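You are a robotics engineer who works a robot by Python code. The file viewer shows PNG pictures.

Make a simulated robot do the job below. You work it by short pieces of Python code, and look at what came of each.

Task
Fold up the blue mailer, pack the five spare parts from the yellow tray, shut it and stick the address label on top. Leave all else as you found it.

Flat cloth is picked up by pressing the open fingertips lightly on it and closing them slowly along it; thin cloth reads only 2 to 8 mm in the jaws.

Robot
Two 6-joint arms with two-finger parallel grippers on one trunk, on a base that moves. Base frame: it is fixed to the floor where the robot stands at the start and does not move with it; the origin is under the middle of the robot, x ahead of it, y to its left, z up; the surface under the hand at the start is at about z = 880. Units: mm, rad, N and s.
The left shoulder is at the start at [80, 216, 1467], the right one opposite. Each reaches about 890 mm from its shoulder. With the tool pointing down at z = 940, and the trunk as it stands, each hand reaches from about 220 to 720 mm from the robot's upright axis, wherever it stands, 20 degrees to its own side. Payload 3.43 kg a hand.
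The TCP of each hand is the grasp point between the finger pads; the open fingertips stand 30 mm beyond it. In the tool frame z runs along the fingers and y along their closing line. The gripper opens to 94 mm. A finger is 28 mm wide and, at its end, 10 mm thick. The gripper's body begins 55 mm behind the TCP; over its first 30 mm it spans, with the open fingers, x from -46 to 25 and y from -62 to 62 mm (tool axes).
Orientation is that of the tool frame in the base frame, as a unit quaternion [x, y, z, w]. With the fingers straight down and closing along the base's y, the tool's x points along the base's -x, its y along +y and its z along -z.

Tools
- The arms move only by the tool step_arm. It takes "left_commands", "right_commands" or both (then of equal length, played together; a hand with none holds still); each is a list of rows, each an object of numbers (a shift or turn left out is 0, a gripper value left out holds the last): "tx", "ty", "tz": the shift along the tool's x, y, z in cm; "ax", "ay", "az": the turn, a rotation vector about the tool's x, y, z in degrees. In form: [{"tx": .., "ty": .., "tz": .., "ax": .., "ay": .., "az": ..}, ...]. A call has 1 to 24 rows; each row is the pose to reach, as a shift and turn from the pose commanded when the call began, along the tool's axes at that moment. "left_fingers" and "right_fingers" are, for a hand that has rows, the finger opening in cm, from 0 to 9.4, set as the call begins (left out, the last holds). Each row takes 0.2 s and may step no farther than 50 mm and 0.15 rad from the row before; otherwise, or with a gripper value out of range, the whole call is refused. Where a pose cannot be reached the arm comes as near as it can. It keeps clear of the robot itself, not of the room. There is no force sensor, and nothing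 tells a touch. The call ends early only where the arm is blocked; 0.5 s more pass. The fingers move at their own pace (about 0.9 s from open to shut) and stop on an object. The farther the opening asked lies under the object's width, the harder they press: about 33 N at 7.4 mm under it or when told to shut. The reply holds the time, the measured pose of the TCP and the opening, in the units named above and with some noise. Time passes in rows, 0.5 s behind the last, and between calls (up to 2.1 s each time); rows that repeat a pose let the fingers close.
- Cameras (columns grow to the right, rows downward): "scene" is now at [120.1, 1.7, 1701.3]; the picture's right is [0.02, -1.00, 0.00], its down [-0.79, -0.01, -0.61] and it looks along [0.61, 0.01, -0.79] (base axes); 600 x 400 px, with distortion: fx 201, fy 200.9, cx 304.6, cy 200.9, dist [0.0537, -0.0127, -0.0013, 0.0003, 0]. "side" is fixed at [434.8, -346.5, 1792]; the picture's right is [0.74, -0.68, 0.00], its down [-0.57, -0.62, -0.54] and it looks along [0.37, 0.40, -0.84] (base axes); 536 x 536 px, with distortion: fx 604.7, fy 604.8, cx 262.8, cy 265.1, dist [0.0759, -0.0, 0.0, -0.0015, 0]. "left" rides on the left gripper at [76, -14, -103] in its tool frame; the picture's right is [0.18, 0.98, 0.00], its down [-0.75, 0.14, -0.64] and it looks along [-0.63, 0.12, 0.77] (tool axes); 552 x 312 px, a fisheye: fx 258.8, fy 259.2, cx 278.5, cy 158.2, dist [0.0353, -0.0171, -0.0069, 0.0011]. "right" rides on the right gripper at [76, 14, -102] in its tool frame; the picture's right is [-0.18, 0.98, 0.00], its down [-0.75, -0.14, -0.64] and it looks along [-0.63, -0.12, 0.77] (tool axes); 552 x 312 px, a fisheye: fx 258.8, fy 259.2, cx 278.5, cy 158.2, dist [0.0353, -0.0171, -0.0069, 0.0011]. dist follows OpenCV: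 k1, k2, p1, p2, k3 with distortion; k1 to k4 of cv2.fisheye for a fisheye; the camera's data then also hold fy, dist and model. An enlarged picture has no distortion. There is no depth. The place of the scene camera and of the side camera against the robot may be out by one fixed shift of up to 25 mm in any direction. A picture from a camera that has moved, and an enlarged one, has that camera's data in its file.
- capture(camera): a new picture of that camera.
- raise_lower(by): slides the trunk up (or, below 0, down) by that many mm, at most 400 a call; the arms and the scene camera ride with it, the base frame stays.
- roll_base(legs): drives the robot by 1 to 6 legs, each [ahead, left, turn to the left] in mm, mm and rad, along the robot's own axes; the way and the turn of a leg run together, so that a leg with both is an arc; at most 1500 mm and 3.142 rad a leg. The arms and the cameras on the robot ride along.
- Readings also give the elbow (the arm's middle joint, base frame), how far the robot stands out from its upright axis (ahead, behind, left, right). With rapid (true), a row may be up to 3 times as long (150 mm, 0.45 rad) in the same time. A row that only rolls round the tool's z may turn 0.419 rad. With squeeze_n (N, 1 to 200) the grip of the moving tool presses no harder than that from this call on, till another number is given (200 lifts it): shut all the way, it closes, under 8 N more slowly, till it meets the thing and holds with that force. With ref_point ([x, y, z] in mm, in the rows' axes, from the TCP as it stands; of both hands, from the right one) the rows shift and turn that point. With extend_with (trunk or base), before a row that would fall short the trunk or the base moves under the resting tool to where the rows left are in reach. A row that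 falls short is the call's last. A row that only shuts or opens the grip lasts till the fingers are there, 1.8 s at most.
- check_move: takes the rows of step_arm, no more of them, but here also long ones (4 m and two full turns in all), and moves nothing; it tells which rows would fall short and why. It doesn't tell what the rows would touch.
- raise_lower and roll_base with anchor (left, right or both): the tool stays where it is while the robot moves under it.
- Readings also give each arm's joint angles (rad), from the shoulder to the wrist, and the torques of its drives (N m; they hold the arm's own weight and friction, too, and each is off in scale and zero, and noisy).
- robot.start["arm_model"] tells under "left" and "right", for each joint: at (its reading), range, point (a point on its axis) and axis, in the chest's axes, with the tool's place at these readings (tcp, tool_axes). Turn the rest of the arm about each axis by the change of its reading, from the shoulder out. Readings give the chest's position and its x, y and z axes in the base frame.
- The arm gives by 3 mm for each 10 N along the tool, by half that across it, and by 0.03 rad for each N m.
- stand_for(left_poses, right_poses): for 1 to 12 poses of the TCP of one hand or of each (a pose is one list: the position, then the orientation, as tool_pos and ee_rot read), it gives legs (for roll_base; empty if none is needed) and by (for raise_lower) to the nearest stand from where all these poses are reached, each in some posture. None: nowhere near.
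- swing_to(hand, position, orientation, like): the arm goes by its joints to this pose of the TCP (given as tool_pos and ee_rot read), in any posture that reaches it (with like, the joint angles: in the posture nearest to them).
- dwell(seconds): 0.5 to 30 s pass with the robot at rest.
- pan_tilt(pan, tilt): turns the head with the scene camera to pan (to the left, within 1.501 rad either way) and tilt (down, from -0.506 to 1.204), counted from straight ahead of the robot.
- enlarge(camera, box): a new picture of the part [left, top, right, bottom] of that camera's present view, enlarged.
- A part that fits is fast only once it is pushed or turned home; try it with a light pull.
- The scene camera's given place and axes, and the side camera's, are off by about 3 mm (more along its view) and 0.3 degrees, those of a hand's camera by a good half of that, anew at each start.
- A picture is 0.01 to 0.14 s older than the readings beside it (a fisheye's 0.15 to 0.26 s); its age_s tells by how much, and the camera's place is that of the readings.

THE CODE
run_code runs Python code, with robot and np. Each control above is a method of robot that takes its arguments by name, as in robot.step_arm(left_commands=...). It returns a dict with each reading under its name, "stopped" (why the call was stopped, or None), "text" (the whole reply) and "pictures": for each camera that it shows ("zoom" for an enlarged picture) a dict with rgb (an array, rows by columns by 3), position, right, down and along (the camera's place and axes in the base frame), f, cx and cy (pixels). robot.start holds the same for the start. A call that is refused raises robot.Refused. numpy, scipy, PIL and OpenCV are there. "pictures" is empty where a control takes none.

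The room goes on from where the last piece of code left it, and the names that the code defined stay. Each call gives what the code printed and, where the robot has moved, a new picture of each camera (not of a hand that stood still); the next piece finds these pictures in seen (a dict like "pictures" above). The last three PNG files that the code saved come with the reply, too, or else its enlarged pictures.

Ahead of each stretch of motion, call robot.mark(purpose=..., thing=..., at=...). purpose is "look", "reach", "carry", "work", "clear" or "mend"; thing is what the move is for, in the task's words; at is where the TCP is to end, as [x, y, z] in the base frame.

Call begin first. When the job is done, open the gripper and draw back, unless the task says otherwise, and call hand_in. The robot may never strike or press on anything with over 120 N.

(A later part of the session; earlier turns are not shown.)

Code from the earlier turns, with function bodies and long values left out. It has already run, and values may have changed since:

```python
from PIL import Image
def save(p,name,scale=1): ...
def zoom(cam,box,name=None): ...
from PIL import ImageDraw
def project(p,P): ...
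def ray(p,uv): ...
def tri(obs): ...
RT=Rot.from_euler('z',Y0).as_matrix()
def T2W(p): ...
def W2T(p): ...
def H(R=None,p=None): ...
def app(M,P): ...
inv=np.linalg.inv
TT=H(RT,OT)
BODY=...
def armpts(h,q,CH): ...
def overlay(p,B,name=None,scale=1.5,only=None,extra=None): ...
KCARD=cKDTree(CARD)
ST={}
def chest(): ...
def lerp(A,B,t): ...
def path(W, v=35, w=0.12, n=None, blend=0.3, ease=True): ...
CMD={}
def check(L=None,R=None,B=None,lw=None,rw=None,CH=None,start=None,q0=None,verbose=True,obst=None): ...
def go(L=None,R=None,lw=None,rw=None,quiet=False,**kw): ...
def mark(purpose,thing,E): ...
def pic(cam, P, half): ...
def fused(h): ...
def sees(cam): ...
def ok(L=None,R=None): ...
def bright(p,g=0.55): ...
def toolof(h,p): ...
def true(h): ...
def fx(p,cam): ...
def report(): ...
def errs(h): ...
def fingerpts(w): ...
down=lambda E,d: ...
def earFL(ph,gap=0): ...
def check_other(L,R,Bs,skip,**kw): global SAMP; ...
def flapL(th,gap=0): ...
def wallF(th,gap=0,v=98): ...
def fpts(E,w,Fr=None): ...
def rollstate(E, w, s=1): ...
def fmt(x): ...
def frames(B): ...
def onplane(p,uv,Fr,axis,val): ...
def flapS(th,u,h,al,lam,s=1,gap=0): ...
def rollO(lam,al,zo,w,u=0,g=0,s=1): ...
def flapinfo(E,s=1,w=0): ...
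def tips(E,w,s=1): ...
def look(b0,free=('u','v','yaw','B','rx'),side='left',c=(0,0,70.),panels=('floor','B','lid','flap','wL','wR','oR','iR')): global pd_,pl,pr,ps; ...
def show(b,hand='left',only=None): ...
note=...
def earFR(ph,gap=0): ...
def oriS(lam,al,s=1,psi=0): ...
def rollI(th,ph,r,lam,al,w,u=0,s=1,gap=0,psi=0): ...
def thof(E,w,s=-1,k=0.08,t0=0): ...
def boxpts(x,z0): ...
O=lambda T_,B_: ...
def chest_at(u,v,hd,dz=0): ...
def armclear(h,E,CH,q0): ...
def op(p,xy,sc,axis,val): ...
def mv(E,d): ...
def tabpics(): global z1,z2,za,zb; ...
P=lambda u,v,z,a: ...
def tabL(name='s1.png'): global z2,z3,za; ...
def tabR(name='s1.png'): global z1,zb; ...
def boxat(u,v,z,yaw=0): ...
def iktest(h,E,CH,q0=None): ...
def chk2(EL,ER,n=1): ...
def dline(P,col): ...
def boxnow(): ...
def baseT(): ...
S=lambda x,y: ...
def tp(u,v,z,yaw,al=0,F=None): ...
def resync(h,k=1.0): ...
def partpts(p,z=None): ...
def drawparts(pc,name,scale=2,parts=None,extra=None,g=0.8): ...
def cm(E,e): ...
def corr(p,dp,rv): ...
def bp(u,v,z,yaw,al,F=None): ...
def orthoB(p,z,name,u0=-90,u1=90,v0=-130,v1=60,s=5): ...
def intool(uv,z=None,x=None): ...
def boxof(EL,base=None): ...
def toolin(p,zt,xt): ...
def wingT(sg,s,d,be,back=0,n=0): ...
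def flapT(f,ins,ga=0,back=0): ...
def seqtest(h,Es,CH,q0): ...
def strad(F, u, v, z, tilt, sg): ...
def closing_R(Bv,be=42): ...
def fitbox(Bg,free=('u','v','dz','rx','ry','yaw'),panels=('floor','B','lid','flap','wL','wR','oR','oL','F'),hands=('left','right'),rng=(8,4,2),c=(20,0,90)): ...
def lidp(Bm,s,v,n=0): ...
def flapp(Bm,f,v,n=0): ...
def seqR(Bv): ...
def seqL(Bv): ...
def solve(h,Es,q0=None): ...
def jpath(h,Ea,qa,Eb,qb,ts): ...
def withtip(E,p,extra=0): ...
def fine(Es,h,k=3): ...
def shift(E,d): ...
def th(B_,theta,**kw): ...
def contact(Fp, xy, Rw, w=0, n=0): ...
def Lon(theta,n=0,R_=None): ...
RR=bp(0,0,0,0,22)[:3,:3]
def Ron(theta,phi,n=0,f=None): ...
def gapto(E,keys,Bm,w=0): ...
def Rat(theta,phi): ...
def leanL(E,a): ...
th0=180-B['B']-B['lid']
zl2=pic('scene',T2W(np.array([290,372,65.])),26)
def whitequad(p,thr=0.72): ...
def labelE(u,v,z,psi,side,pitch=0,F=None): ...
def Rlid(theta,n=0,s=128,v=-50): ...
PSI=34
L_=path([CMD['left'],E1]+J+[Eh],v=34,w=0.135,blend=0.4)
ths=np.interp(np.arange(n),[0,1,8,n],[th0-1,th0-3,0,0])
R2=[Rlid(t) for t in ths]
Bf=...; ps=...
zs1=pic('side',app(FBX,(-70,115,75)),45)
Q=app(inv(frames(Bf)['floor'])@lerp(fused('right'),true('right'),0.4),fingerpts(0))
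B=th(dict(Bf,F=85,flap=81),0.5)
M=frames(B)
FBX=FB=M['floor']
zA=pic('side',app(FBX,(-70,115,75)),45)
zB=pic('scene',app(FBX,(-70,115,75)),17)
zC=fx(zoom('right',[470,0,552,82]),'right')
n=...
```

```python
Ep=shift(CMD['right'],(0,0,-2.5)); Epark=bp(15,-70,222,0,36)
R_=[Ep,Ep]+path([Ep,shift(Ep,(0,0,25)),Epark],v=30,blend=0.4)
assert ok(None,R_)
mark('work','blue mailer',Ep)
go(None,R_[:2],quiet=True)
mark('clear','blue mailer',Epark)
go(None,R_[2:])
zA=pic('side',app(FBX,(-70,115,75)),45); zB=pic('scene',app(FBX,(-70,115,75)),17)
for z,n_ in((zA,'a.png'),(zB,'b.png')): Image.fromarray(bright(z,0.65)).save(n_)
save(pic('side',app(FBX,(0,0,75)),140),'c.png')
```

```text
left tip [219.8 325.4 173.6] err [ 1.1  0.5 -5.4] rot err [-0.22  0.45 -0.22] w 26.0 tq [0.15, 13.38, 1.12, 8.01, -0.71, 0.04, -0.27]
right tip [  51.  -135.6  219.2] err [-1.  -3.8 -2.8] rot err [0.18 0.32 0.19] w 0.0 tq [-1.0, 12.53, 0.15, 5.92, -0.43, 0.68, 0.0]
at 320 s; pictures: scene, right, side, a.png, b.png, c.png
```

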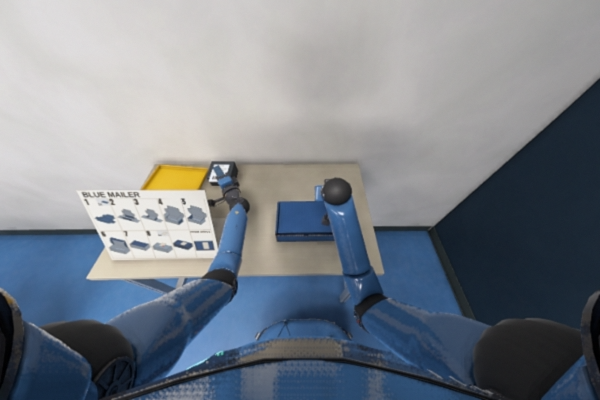

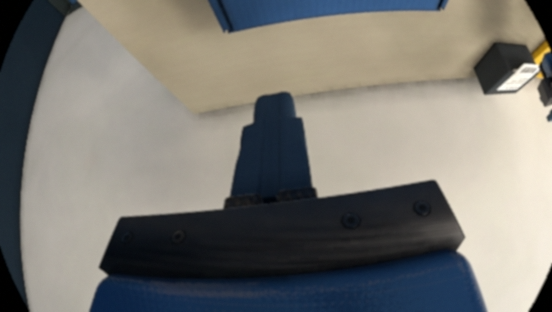

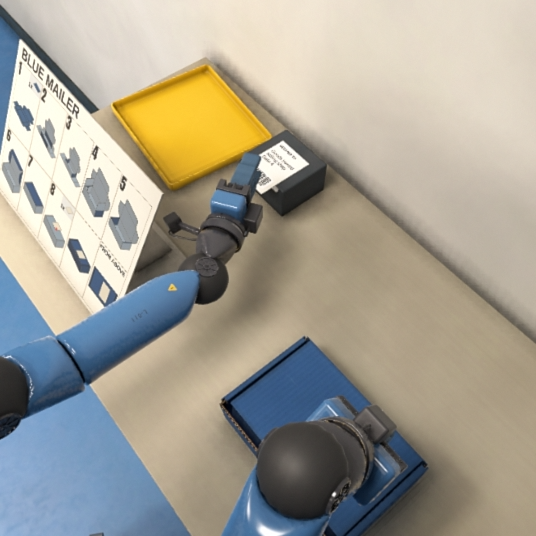

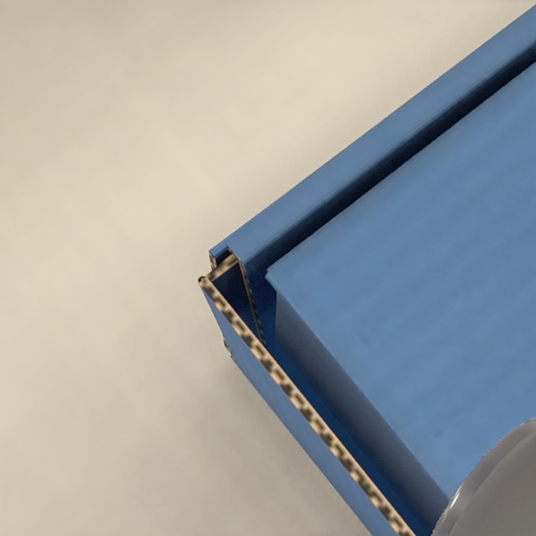

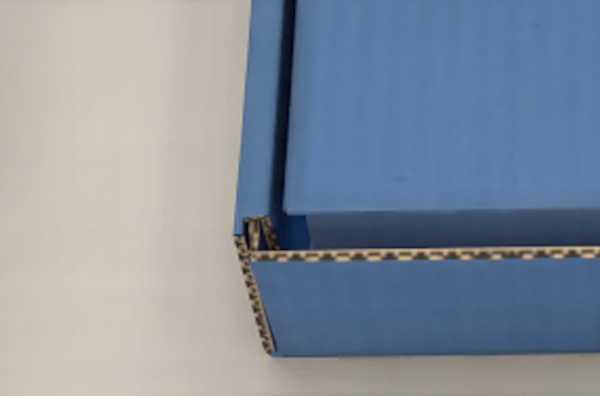

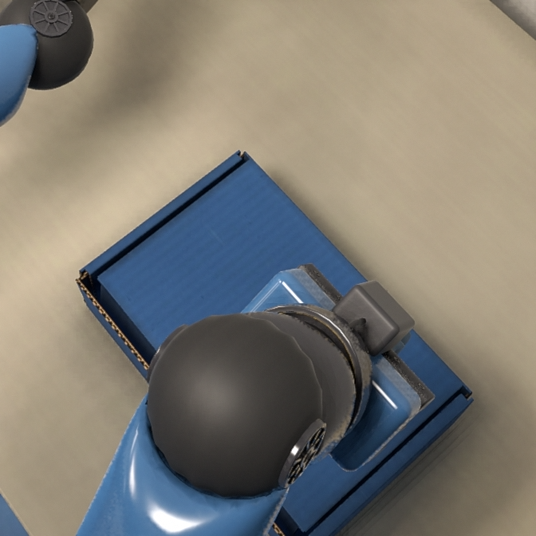

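```python
zL=fx(zoom('left',[100,0,220,120]),'left'); save(zL,'a.png')
zl1=pic('side',T2W(np.array([290,372,65.])),45); save(zl1,'b.png')
zR=fx(zoom('right',[470,30,550,110]),'right'); save(zR,'c.png')
```

```text
at 320 s; pictures: a.png, b.png, c.png
```

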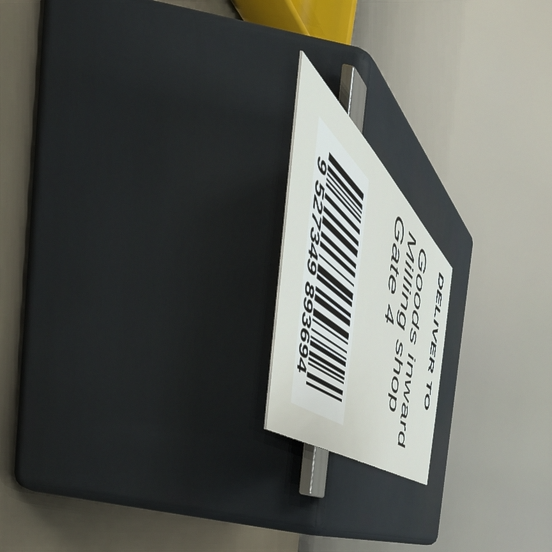

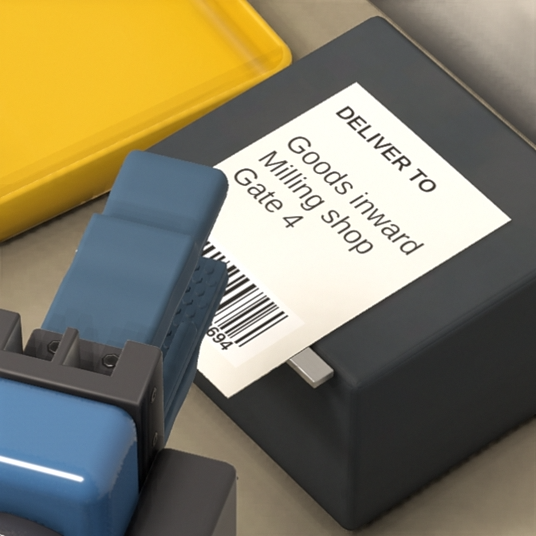

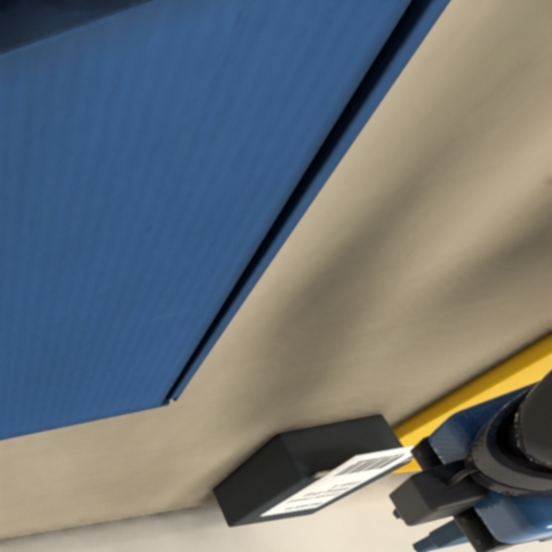

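```python
LC={}
for nm,a,b,c in (('NL',(301,50),(76,251),(176,264)),('NR',(265,429),(229,398),(351,263)),('FR',(427,485),(511,219),(402,73)),('FL',(452,267),(357,82),(235,75)),('barF',(310,497),(314,384),(391,220)),('barB',(324,497),(334,372),(392,208))):
    X,res=tri([(zL,a),(zl1,b)]); X3,res3=tri([(zL,a),(zl1,b),(zl2,c)]); LC[nm]=W2T(X); print(nm,W2T(X).round(1),res,W2T(X3).round(1),res3)
print(np.linalg.norm(LC['NL']-LC['NR']),np.linalg.norm(LC['FL']-LC['FR']),np.linalg.norm(LC['NL']-LC['FL']),np.linalg.norm(LC['NR']-LC['FR']))
print(errs('left'))
```

```text
NL [243.1 408.8  72.2] [0.8 0.8] [244.  410.1  72. ] [1.6 0.6 1.7]
NR [242.7 331.3  72.9] [1.1 1.1] [242.8 332.3  73.5] [2.3 0.3 2.3]
FR [357.  331.8  74.2] [1.3 1.3] [357.5 333.1  74.8] [2.8 0.2 2.9]
FL [357.8 409.1  73.3] [0.9 0.9] [358.5 410.9  73.5] [2.5 0.7 3.1]
barF [266.1 318.9  73.5] [1.2 1.2] [266.5 319.8  74.2] [2.4 0.1 2.4]
barB [274.3 319.4  73.2] [0.9 0.9] [274.3 320.5  73.9] [2.2 0.5 2.7]
77.53904832491027 77.26669391244924 114.76827534067661 114.28597261035698
[[ 1.243 -0.259 -3.   ]
 [ 2.125 -0.05  -4.407]
 [ 1.026  0.626 -5.174]]
at 320 s; pictures: none, as the robot has not moved
```

```python
q=np.array(ST['left_joint angles']); c0=chest()
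for dz in (0,-50,-101):
    C=H(None,[0,0,dz])@c0; print(dz,KCARD.query(np.vstack([armpts('left',q,C),app(H(None,[0,0,dz])@true('left'),BODY['left'])]))[0].min().round(0))
mark('reach','address label',labelE(252.5,343.8,73,PSI,1))
r=note(robot.raise_lower(by=-101)); c1=chest(); print(r['stopped'],(c1[:3,3]-c0[:3,3]).round(1))
for h in CMD: CMD[h]=H(None,[0,0,c1[2,3]-c0[2,3]])@CMD[h]
report(); print(errs('left'),errs('right'))
zL2=fx(zoom('left',[220,0,340,120]),'left'); save(zL2,'a.png')
```

```text
0 40.0
-50 57.0
-101 29.0
None [  -1.3    0.3 -100.8]
left tip [219.9 325.6  73.8] err [ 1.2  0.7 -4.4] rot err [-0.28  0.32 -0.19] w 26.0 tq [0.76, 13.52, 1.07, 8.09, -0.79, -0.09, -0.14]
right tip [  50.3 -135.   119.5] err [-1.6 -3.1 -1.7] rot err [0.23 0.17 0.26] w 0.0 tq [-0.36, 12.69, -0.39, 5.97, -0.38, 0.69, -0.01]
[[ 1.214  0.14  -4.8  ]
 [ 1.38   0.184 -3.474]
 [ 1.194  0.826 -4.19 ]] [[-0.666 -1.856 -2.771]
 [-0.598 -2.787 -3.039]
 [-1.569 -3.296 -1.608]]
at 322 s; pictures: scene, right, left, side, a.png
```

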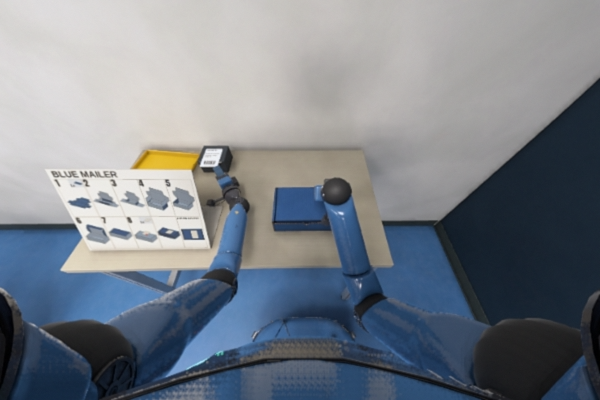

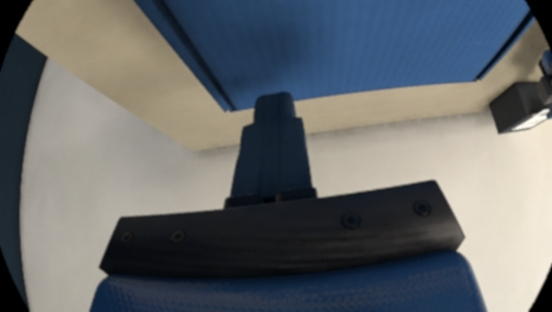

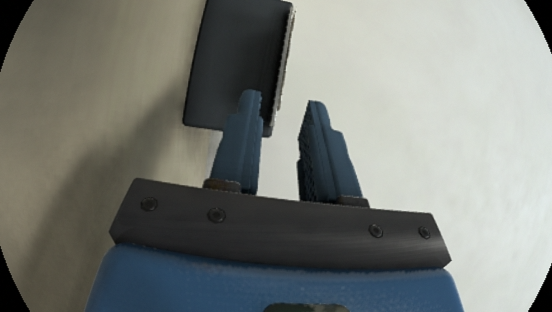

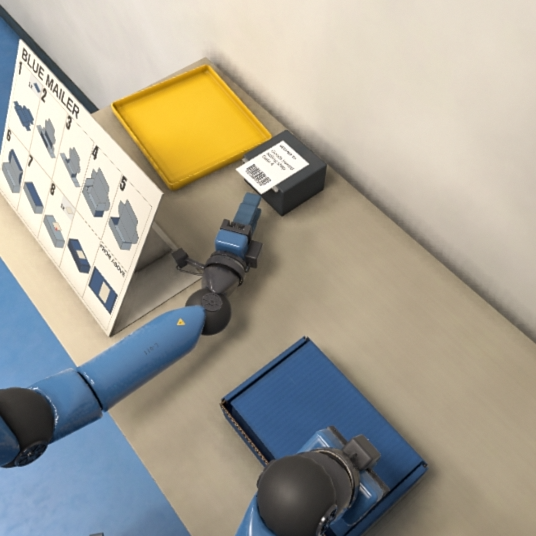

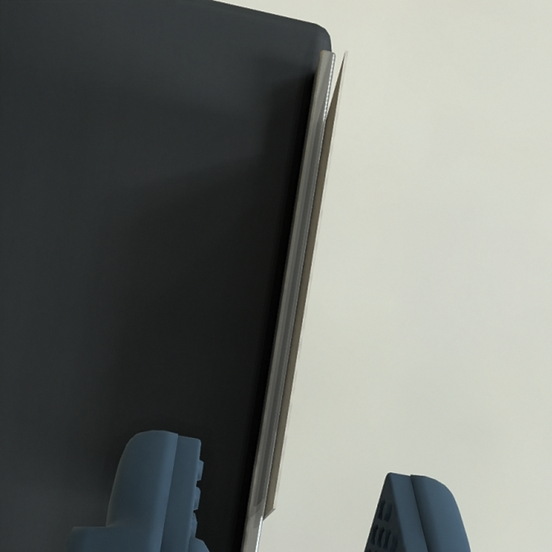

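```python
raw=sees('left'); Mt=toolof('left',raw)
for nm,a,b in (('NL',(301,50),(346,50)),('NR',(265,429),(275,510))):
    X,res=tri([(zL,a),(zL2,b)]); print(nm,W2T(X).round(1),res,'tool',(app(inv(Mt),X)-[0,0,30]).round(1))
eL=np.array([1.3,0.4,-4.1])
Epk=labelE(252.3,343.6,73.6,PSI,1)
mark('reach','address label',Epk)
go(path([CMD['left'],cm(Epk,eL)],n=4),None)
print(errs('left'))
zL3=fx(zoom('left',[230,0,350,160]),'left'); save(zL3,'a.png'); zl3=pic('side',T2W(np.array([255,345,73.])),25); save(zl3,'b.png')
```

```text
NL [237.5 405.3  74.6] [0.1 0.1] tool [56.4  1.3 58.9]
NR [237.1 329.9  74.9] [0. 0.] tool [-6.   1.2 16.7]
left tip [251.8 345.   72.7] err [ 0.8  1.8 -5. ] rot err [-0.34  0.41 -0.17] w 26.0 tq [0.44, 14.9, 0.72, 8.47, -0.57, -0.08, -0.26]
right tip [  50.5 -135.   119. ] err [-1.4 -3.1 -2.2] rot err [0.21 0.23 0.25] w 0.0 tq [-0.34, 13.22, -0.32, 5.51, -0.34, 0.67, -0.05]
[[-0.591  1.79  -4.9  ]
 [ 0.211  1.371 -4.397]
 [ 0.759  1.923 -4.688]]
at 323 s; pictures: scene, left, side, a.png, b.png
```

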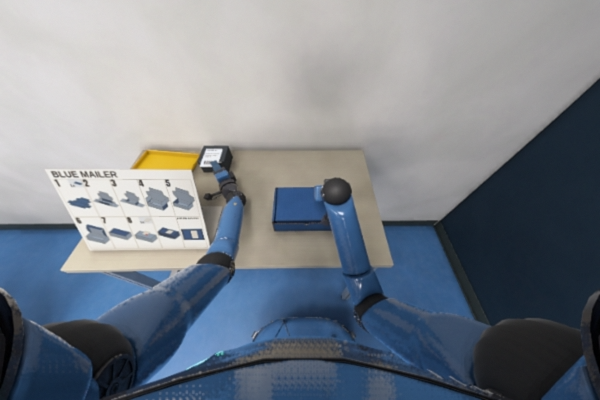

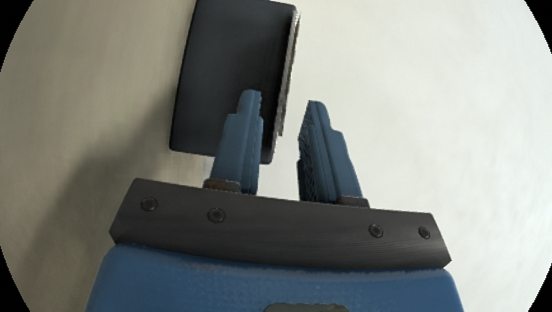

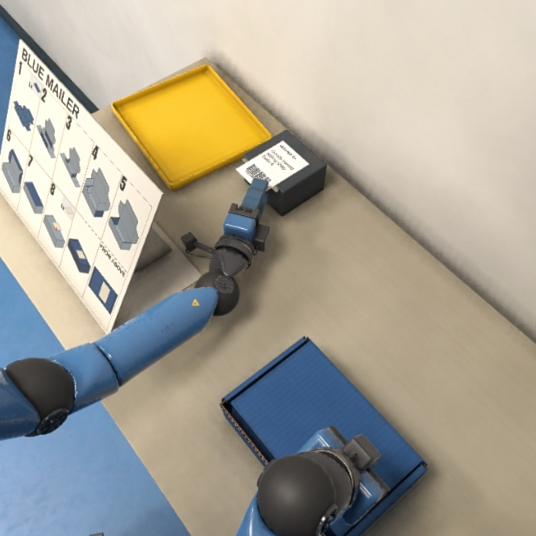

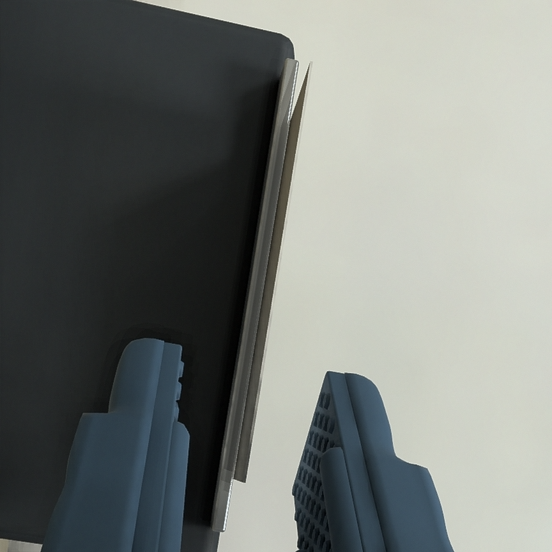

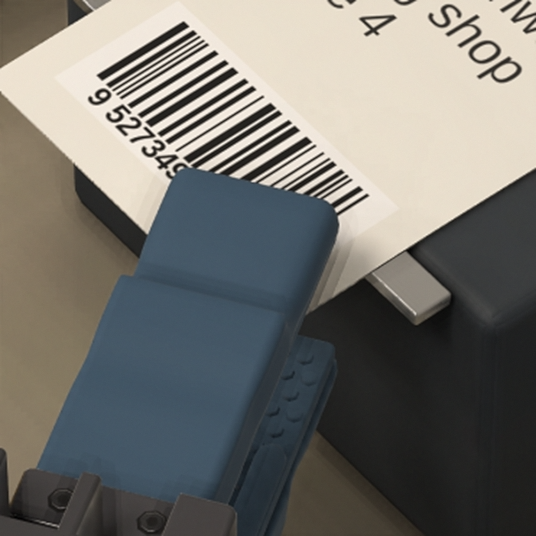

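```python
raw=sees('left'); Mt=toolof('left',raw); Mi=inv(Mt)
o=app(Mi,np.array(zL3['position'])); dN=Mi[:3,:3]@ray(zL3,(247,483)); dL=Mi[:3,:3]@ray(zL3,(311,60))
for y in (-1,0,1,2,3):
    a=o+dN*(y-o[1])/dN[1]; b=o+dL*(y-o[1])/dL[1]; print(y,(a-[0,0,30]).round(1),(b-[0,0,30]).round(1),np.linalg.norm(a-b).round(1))
# fingertip corners seen in the same picture, to calibrate the mid-plane
for nm,uv in (('lower tip inner +x',(181,345)),('upper tip inner +x',(330,372))):
    d=Mi[:3,:3]@ray(zL3,uv); p=o+d*(30-o[2])/d[2]; print(nm,p.round(1))
I=Image.fromarray(zl3['rgb']); D=ImageDraw.Draw(I)
for X,col in [(app(Mt,(x,y,30)),'red') for x in(-14,14) for y in(-14.5,14.5,25)]+[(T2W(np.array(LC[k])),'lime') for k in('NR','NL','barF')]:
    x,y=project(zl3,X); D.ellipse([x-2,y-2,x+2,y+2],fill=col)
I.save('b.png')
```

```text
-1 [ 10.4  -1.  -38.5] [61.2 -1.  -1.4] 62.9
0 [  5.8   0.  -31.8] [60.1  0.   7.8] 67.3
1 [  1.2   1.  -25.1] [59.1  1.  17.1] 71.6
2 [ -3.4   2.  -18.5] [58.   2.  26.3] 76.0
3 [ -8.    3.  -11.8] [56.9  3.  35.5] 80.4
lower tip inner +x [ 12.4 -13.5  30. ]
upper tip inner +x [12.2 15.3 30. ]
at 323 s; pictures: b.png
```

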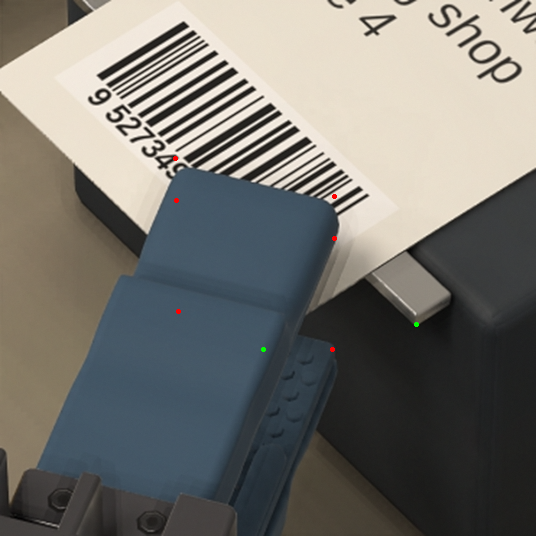

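```python
E=H(None,[0,0,1.7])@CMD['left']
go([E],None,quiet=True)
go([E],None,lw=0)
print(errs('left'))
zL3=fx(zoom('left',[230,0,350,160]),'left'); save(zL3,'a.png'); zl3=pic('side',T2W(np.array([290,372,73.])),45); save(zl3,'b.png')
```

```text
left tip [252.2 343.9  74.5] err [ 1.2  0.7 -4.9] rot err [-0.27  0.39 -0.3 ] w 0.0 tq [0.26, 14.0, 0.77, 7.36, -0.57, -0.14, -0.24]
right tip [  50.4 -135.1  118.9] err [-1.5 -3.2 -2.3] rot err [0.22 0.24 0.25] w 0.0 tq [-0.14, 13.08, 0.24, 5.81, -0.3, 0.6, -0.04]
[[ 1.614  0.45  -4.3  ]
 [ 1.795  0.205 -3.612]
 [ 1.098  0.837 -4.65 ]]
at 324 s; pictures: scene, left, side, a.png, b.png
```

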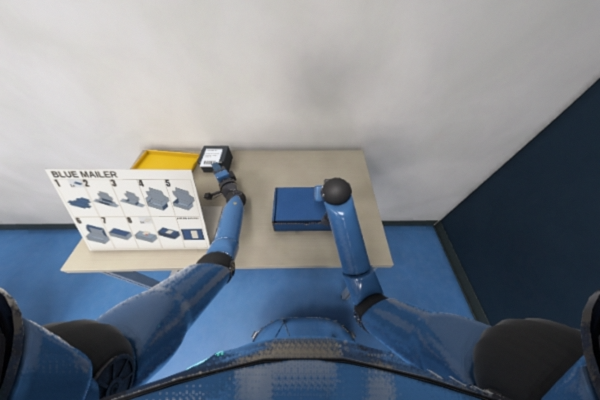

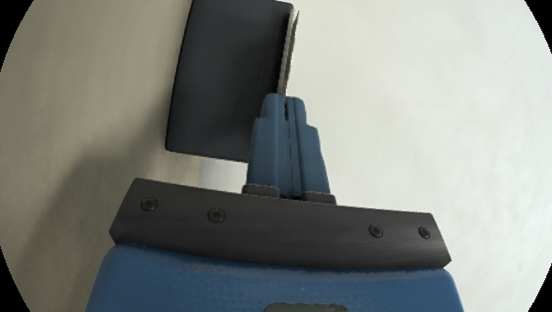

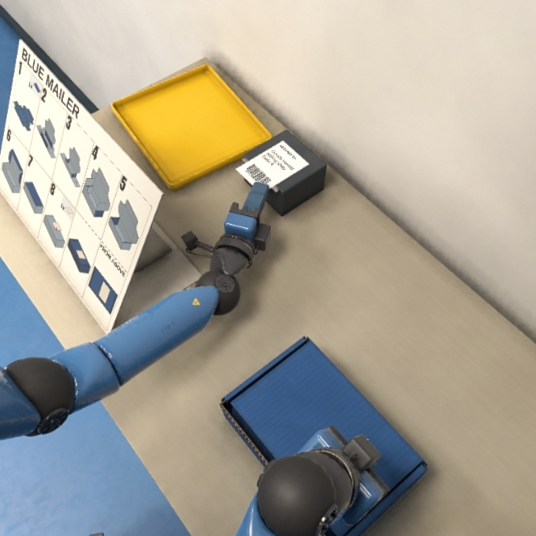

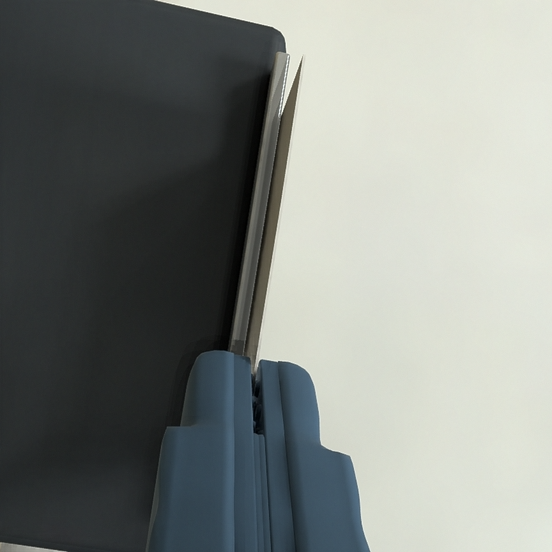

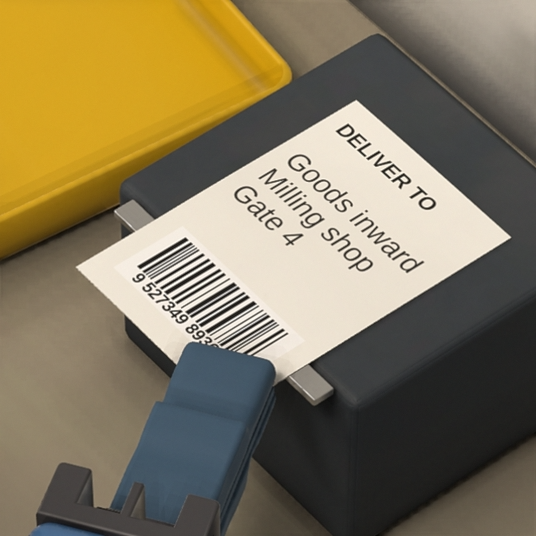

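```python
Etrue0=lerp(fused('left'),true('left'),0.4)
E0=CMD['left'].copy()
def sT(E,d): return H(None,RT@np.array(d,float))@E
L_=[sT(E0,d) for d in((-0.5,0,1.5),(-1.5,0,4),(-3,0,8),(-5,-1,13),(-7,-2,18),(-8,-2,22))]
mark('work','address label',L_[-1])
go(L_,None)
print(errs('left'))
zL3=fx(zoom('left',[200,0,360,160]),'left'); save(zL3,'a.png'); zl3=pic('side',T2W(np.array([290,372,83.])),50); save(zl3,'b.png')
zR=fx(zoom('right',[470,60,552,142]),'right'); save(zR,'c.png')
```

```text
left tip [243.8 341.6  95.9] err [ 0.8  0.4 -5.5] rot err [-0.33  0.37 -0.3 ] w 0.0 tq [0.18, 14.16, 1.13, 8.03, -0.74, 0.11, -0.28]
right tip [  50.2 -135.   119. ] err [-1.7 -3.1 -2.2] rot err [0.22 0.23 0.25] w 0.0 tq [-0.65, 13.14, -0.14, 5.81, -0.4, 0.6, 0.05]
[[ 2.013 -0.521 -6.4  ]
 [ 1.649 -0.181 -4.897]
 [ 0.743  0.533 -5.193]]
at 326 s; pictures: scene, left, side, a.png, b.png, c.png
```

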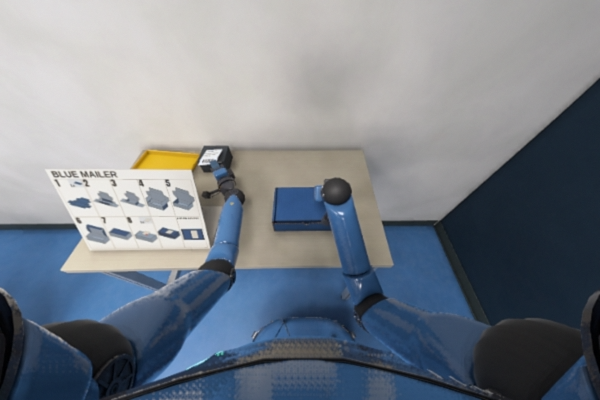

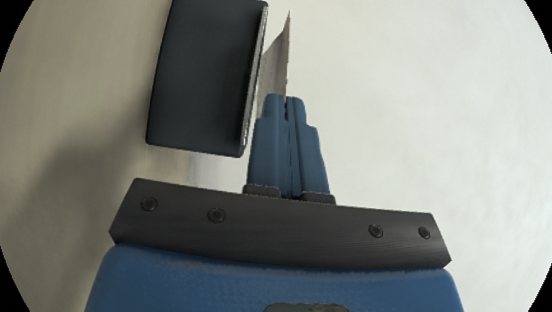

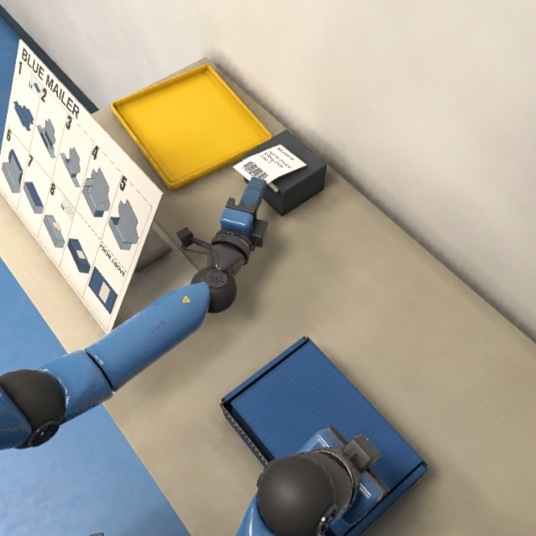

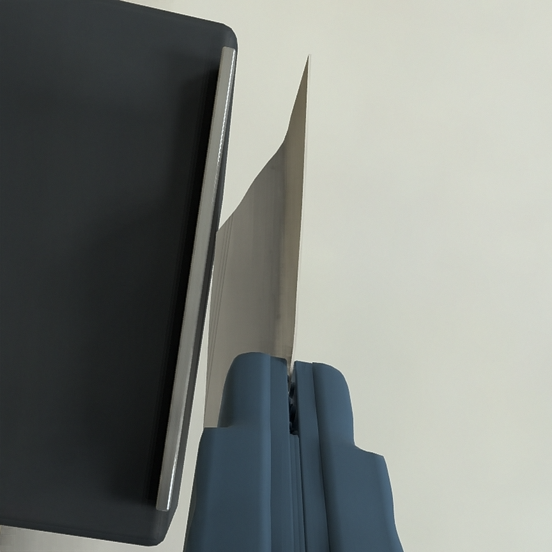

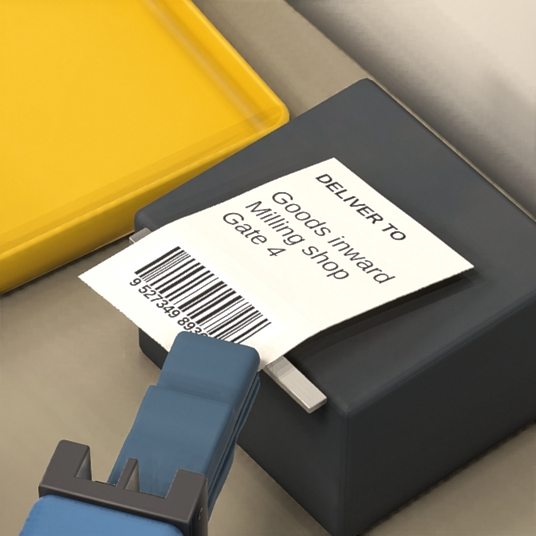

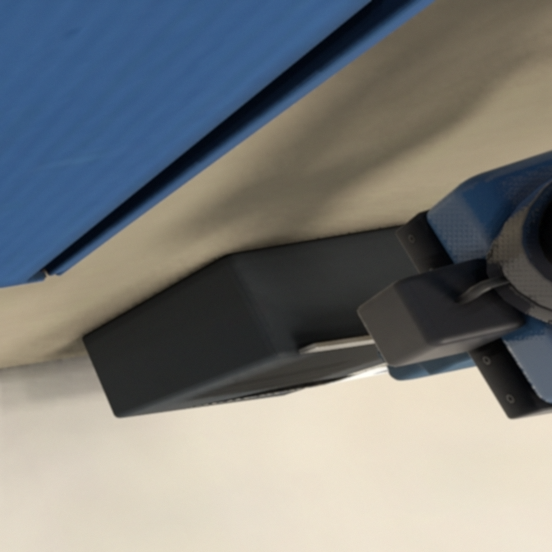

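```python
E1=sT(E0,(-14,-10,60)); E2=sT(E0,(-22,-45,100))
L_=path([CMD['left'],E1,E2],v=16,blend=0.5)
check(L_,None,B); assert ok(L_,None)
mark('carry','address label',E2)
go(L_,None)
print(errs('left'))
zL3=fx(zoom('left',[150,0,370,170]),'left'); save(zL3,'a.png'); Pl=app(true('left'),(0,0,30))+RT@np.array([45,25,-20]); zl3=pic('side',Pl,60); save(zl3,'b.png')
zS=pic('scene',Pl,30); save(zS,'c.png')
```

```text
n=7 left -dq -0.11@1; left body-box 86.86@6 oL; left body-z 47.56@0; left card 47.22@0; left jointmargin 1.08@0 j3; left tip-z 91.11@0; right -dq -0.01@0; right body-box 97.1@6 F; right fing-box 35.73@6 lid; right jointmargin 0.35@6 j5; right tip-z 112.97@0
left tip [231.2 300.3 173.9] err [ 2.2  2.1 -5.5] rot err [-0.28  0.5  -0.19] w 0.0 tq [0.94, 13.79, 0.33, 8.87, -0.63, 0.87, -0.34]
right tip [  50.4 -135.   118.9] err [-1.5 -3.1 -2.3] rot err [0.21 0.24 0.25] w 0.0 tq [-0.47, 12.9, 0.2, 6.27, -0.36, 0.59, 0.03]
[[ 1.335 -0.225 -3.6  ]
 [ 1.095  0.778 -4.831]
 [ 2.127  2.222 -5.191]]
at 328 s; pictures: scene, left, side, a.png, b.png, c.png
```

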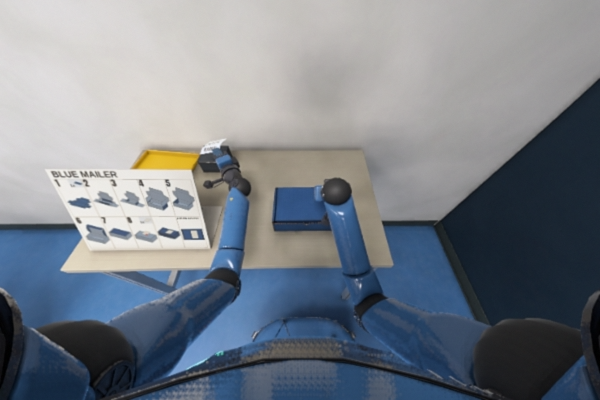

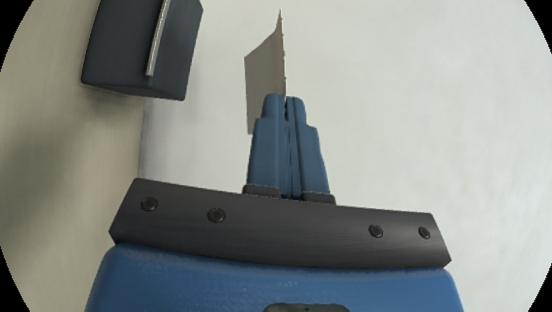

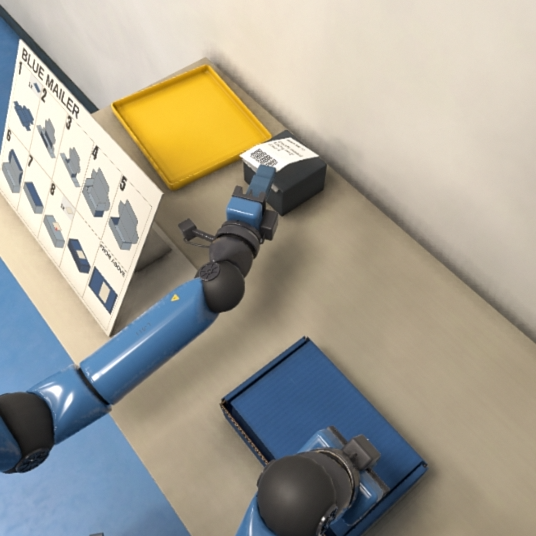

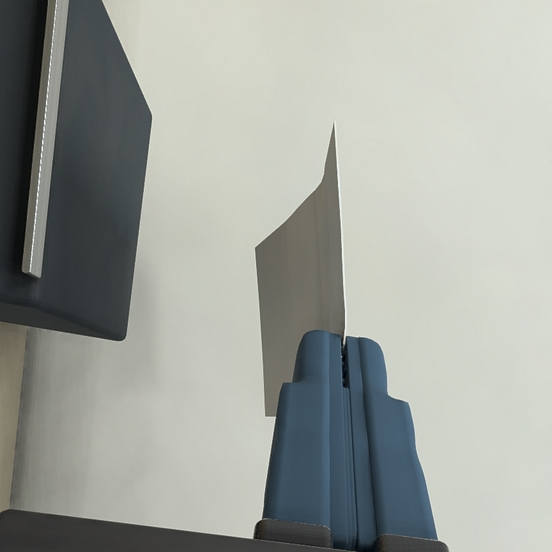

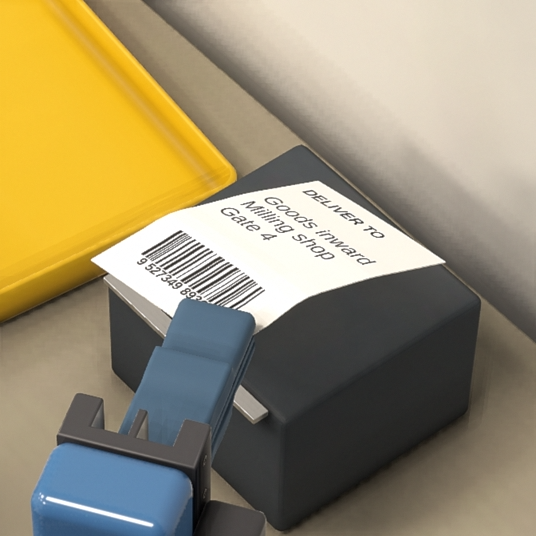

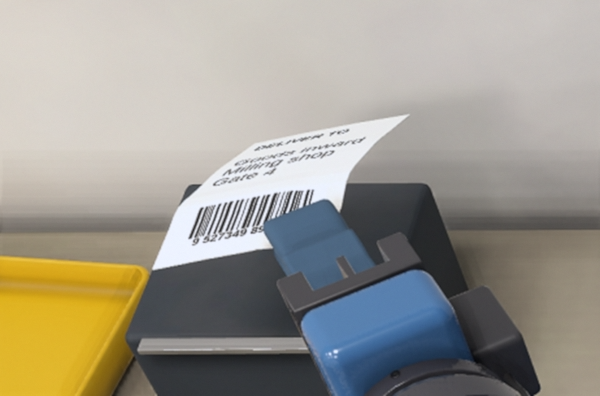

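```python
raw=sees('left'); Mt=toolof('left',raw); Mi=inv(Mt); LT={}
for nm,obs in (('NL',[(zL3,(335,121)),(zl3,(91,260)),(zS,(152,269))]),('KL',[(zL3,(324,178)),(zl3,(162,216)),(zS,(178,205))]),('FL',[(zL3,(255,247)),(zl3,(317,181)),(zS,(258,139))]),('FR',[(zL3,(266,416)),(zl3,(446,261)),(zS,(409,114))]),('KR',[(zl3,(305,299)),(zS,(349,179))])):
    X,res=tri(obs); LT[nm]=app(Mi,X); print(nm,W2T(X).round(1),res,(LT[nm]-[0,0,30]).round(1))
d=W2T(app(Mt,LT['FL']))-W2T(app(Mt,LT['FR'])); print('far edge',d.round(1),np.linalg.norm(d),np.degrees(np.arctan2(-d[0],d[1])))
d=W2T(app(Mt,LT['FL']))-W2T(app(Mt,LT['NL'])); print('left edge',d.round(1),np.linalg.norm(d),np.degrees(np.arctan2(d[1],d[0])))
```

```text
NL [220.9 364.2 164. ] [1.4 1.3 2.4] [58.7 -9.7 27.1]
KL [257.  364.2 164.9] [1.5 2.2 3. ] [38.7 -8.5 57.1]
FL [331.5 359.1 140.2] [1.7 1.8 2.9] [ -7.  -32.6 116.4]
FR [330.9 284.3 155.9] [1.8 0.8 2.6] [-68.8 -17.2  74.1]
KR [264.7 290.8 174.9] [1.2 1.2] [-26.6   1.2  22.5]
far edge [  0.6  74.8 -15.8] 76.46209520198002 -0.4826317747544101
left edge [110.7  -5.  -23.8] 113.31185626674358 -2.5918452905456637
at 328 s; pictures: none, as the robot has not moved
```

```python
print(baseT(), ST['left_joint angles'], ST['right_joint angles'])
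print([k for k in ST])
print({k:ST[k] for k in ST if 'stand' in k or 'elbow' in k})
ps=sees('side'); pc=sees('scene')
save(ps,'s1.png'); save(pc,'s2.png')
print(W2T(app(true('left'),[0,0,30])),W2T(app(true('right'),[0,0,30])))
print(robot.start['arm_model']['left'])
```

```text
[-520.1  -49.8   -0.2] [0.01, 0.339, 0.0, 1.415, -1.285, -0.611, -0.34] [-0.353, 0.201, 0.0, 2.053, -0.194, -1.653, 0.262]
['stopped', 'clock', 'left_tool_pos', 'left_ee_rot', 'left_grip_width', 'left_joint angles', 'left_joint torques', 'left_elbow', 'right_tool_pos', 'right_ee_rot', 'right_grip_width', 'right_joint angles', 'right_joint torques', 'right_elbow', 'trunk travel left (down, up)', 'robot x, y, heading', 'stands out', 'chest position', 'chest axes', 'head pan, tilt', 'arm_model', "left joints allow a turn about the tool's z of", "right joints allow a turn about the tool's z of", 'stopped in row 12 (left hand)']
{'left_elbow': [361.3, 48.5, 1035.3], 'right_elbow': [277.1, -340.7, 1017.3], 'stands out': [757.0, 390.0, 379.0, 374.0]}
[231.18  300.34  173.907] [  50.412 -135.002  118.887]
{'at': [0.05288, 0.50545, 0.0, 1.50657, 0.0, -2.0101, -0.05271], 'range': [[-1.8675, 1.8675], [-1.15192, 2.16421], [0.0, 0.0], [0.03491, 2.56563], [-2.86234, 2.86234], [-2.00713, 2.00713], [-3.00197, 3.00197]], 'point': [[79.5, 215.6, 102.1], [79.6, 215.6, 0.2], [132.2, 218.4, -94.9], [287.3, 226.6, -298.9], [394.8, 232.3, -288.9], [589.8, 242.6, -196.6], [589.9, 242.6, -266.6]], 'axis': [[-0.0003, 0.0, 1.0], [0.0528, -0.9986, 0.0], [0.0, 0.0, 0.0], [0.0528, -0.9986, 0.0], [-0.9028, -0.0477, -0.4274], [0.0528, -0.9986, 0.0], [-0.0023, -0.0001, 1.0]], 'slides': [False, False, False, False, False, False, False], 'tcp': [590.2, 242.6, -401.6], 'tool_axes': [[-1.0, 0.0, -0.0023], [0.0, 1.0, 0.0001], [0.0023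, 0.0001, -1.0]]}
at 328 s; pictures: s1.png, s2.png
```

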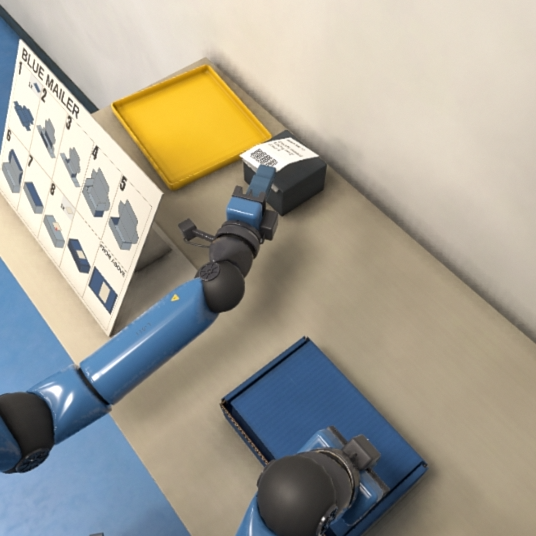

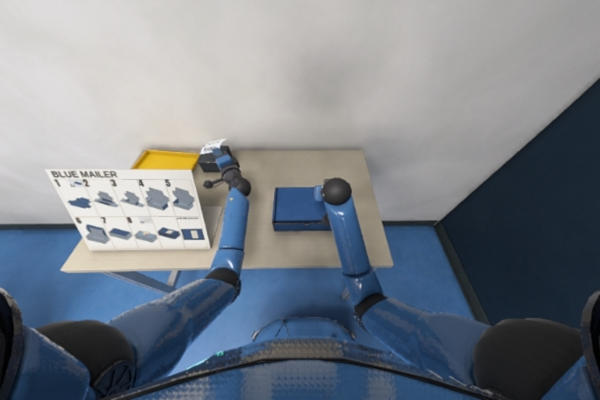

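```python
z1=zoom('side',[30,190,150,320],'c1.png')
z2=zoom('side',[215,115,335,235],'c2.png')
z3=zoom('scene',[150,210,214,250],'c3.png')
```

```text
at 328 s; pictures: c1.png, c2.png, c3.png
```

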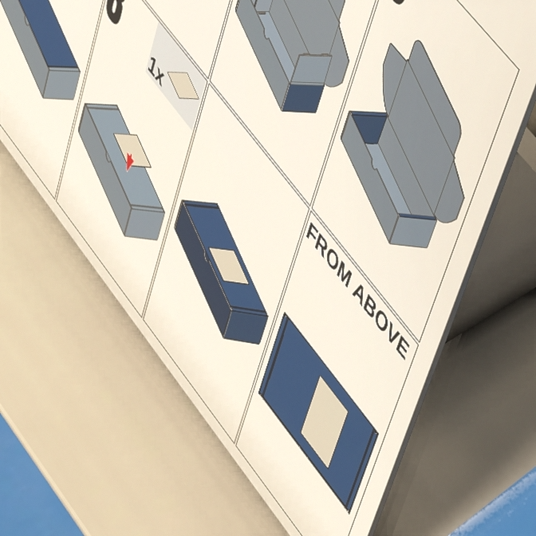

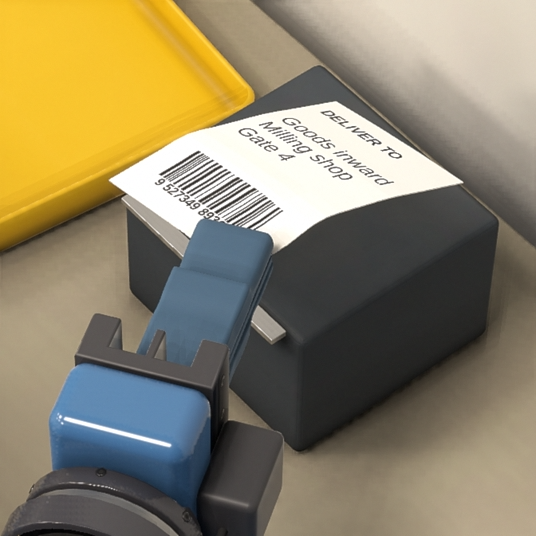

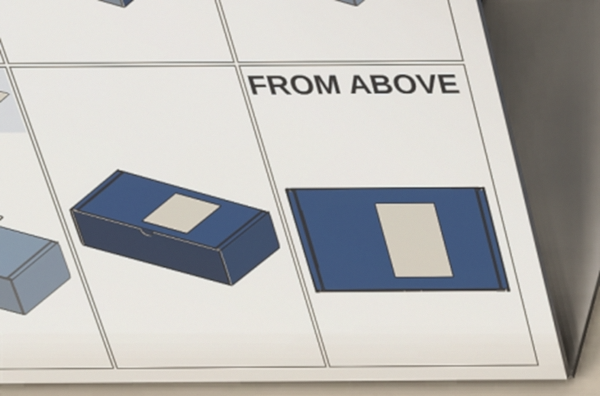

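```python
print(robot.start['stands out'], ST['trunk travel left (down, up)'])
CH=chest(); print(np.round(inv(TT)@CH,3))
print(np.round(inv(FBX)@M['lid'],3))
# label geometry in a level frame at the tip
E0=labelE(0,0,0,34,1,0,F=np.eye(4))
for k,p in LT.items(): print(k,np.round(app(E0,p),1))
print(np.round(inv(TT)@true('left'),3))
P=fingerpts(0); print(P.shape,[ (z,np.round(np.abs(P[np.abs(P[:,2]-z)<3][:,1]).max(),1)) for z in (28,20,10,0,-10,-20,-30,-40,-50) if (np.abs(P[:,2]-z)<3).any()])
print(np.round(inv(FBX)[:3,:3]@RR,3))
```

```text
[637.0, 332.0, 305.0, 336.0] [-697.0, 143.0]
[[   1.       0.004    0.    -520.114]
 [  -0.004    1.       0.     -49.841]
 [  -0.      -0.       1.     484.4  ]
 [   0.       0.       0.       1.   ]]
[[ -1.     -0.     -0.009 240.579]
 [ -0.      1.      0.      0.   ]
 [  0.009   0.     -1.     76.224]
 [  0.      0.      0.      1.   ]]
NL [-10.4  63.8  -9.7]
KL [25.6 64.  -8.5]
FL [100.5  59.3 -32.6]
FR [ 99.9 -15.6 -17.2]
KR [33.5 -9.5  1.2]
[[ -0.556   0.009   0.831 206.255]
 [  0.831   0.005   0.556 283.646]
 [  0.001   1.     -0.01  174.209]
 [  0.      0.      0.      1.   ]]
(2430, 3) [(28, np.float64(9.3)), (20, np.float64(10.2)), (10, np.float64(15.6)), (0, np.float64(16.0)), (-10, np.float64(16.4)), (-20, np.float64(16.8)), (-30, np.float64(17.4)), (-40, np.float64(17.8)), (-50, np.float64(18.4))]
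[[-0.927  0.005  0.375]
 [ 0.005  1.    -0.002]
 [-0.375  0.    -0.927]]
at 328 s; pictures: none, as the robot has not moved
```

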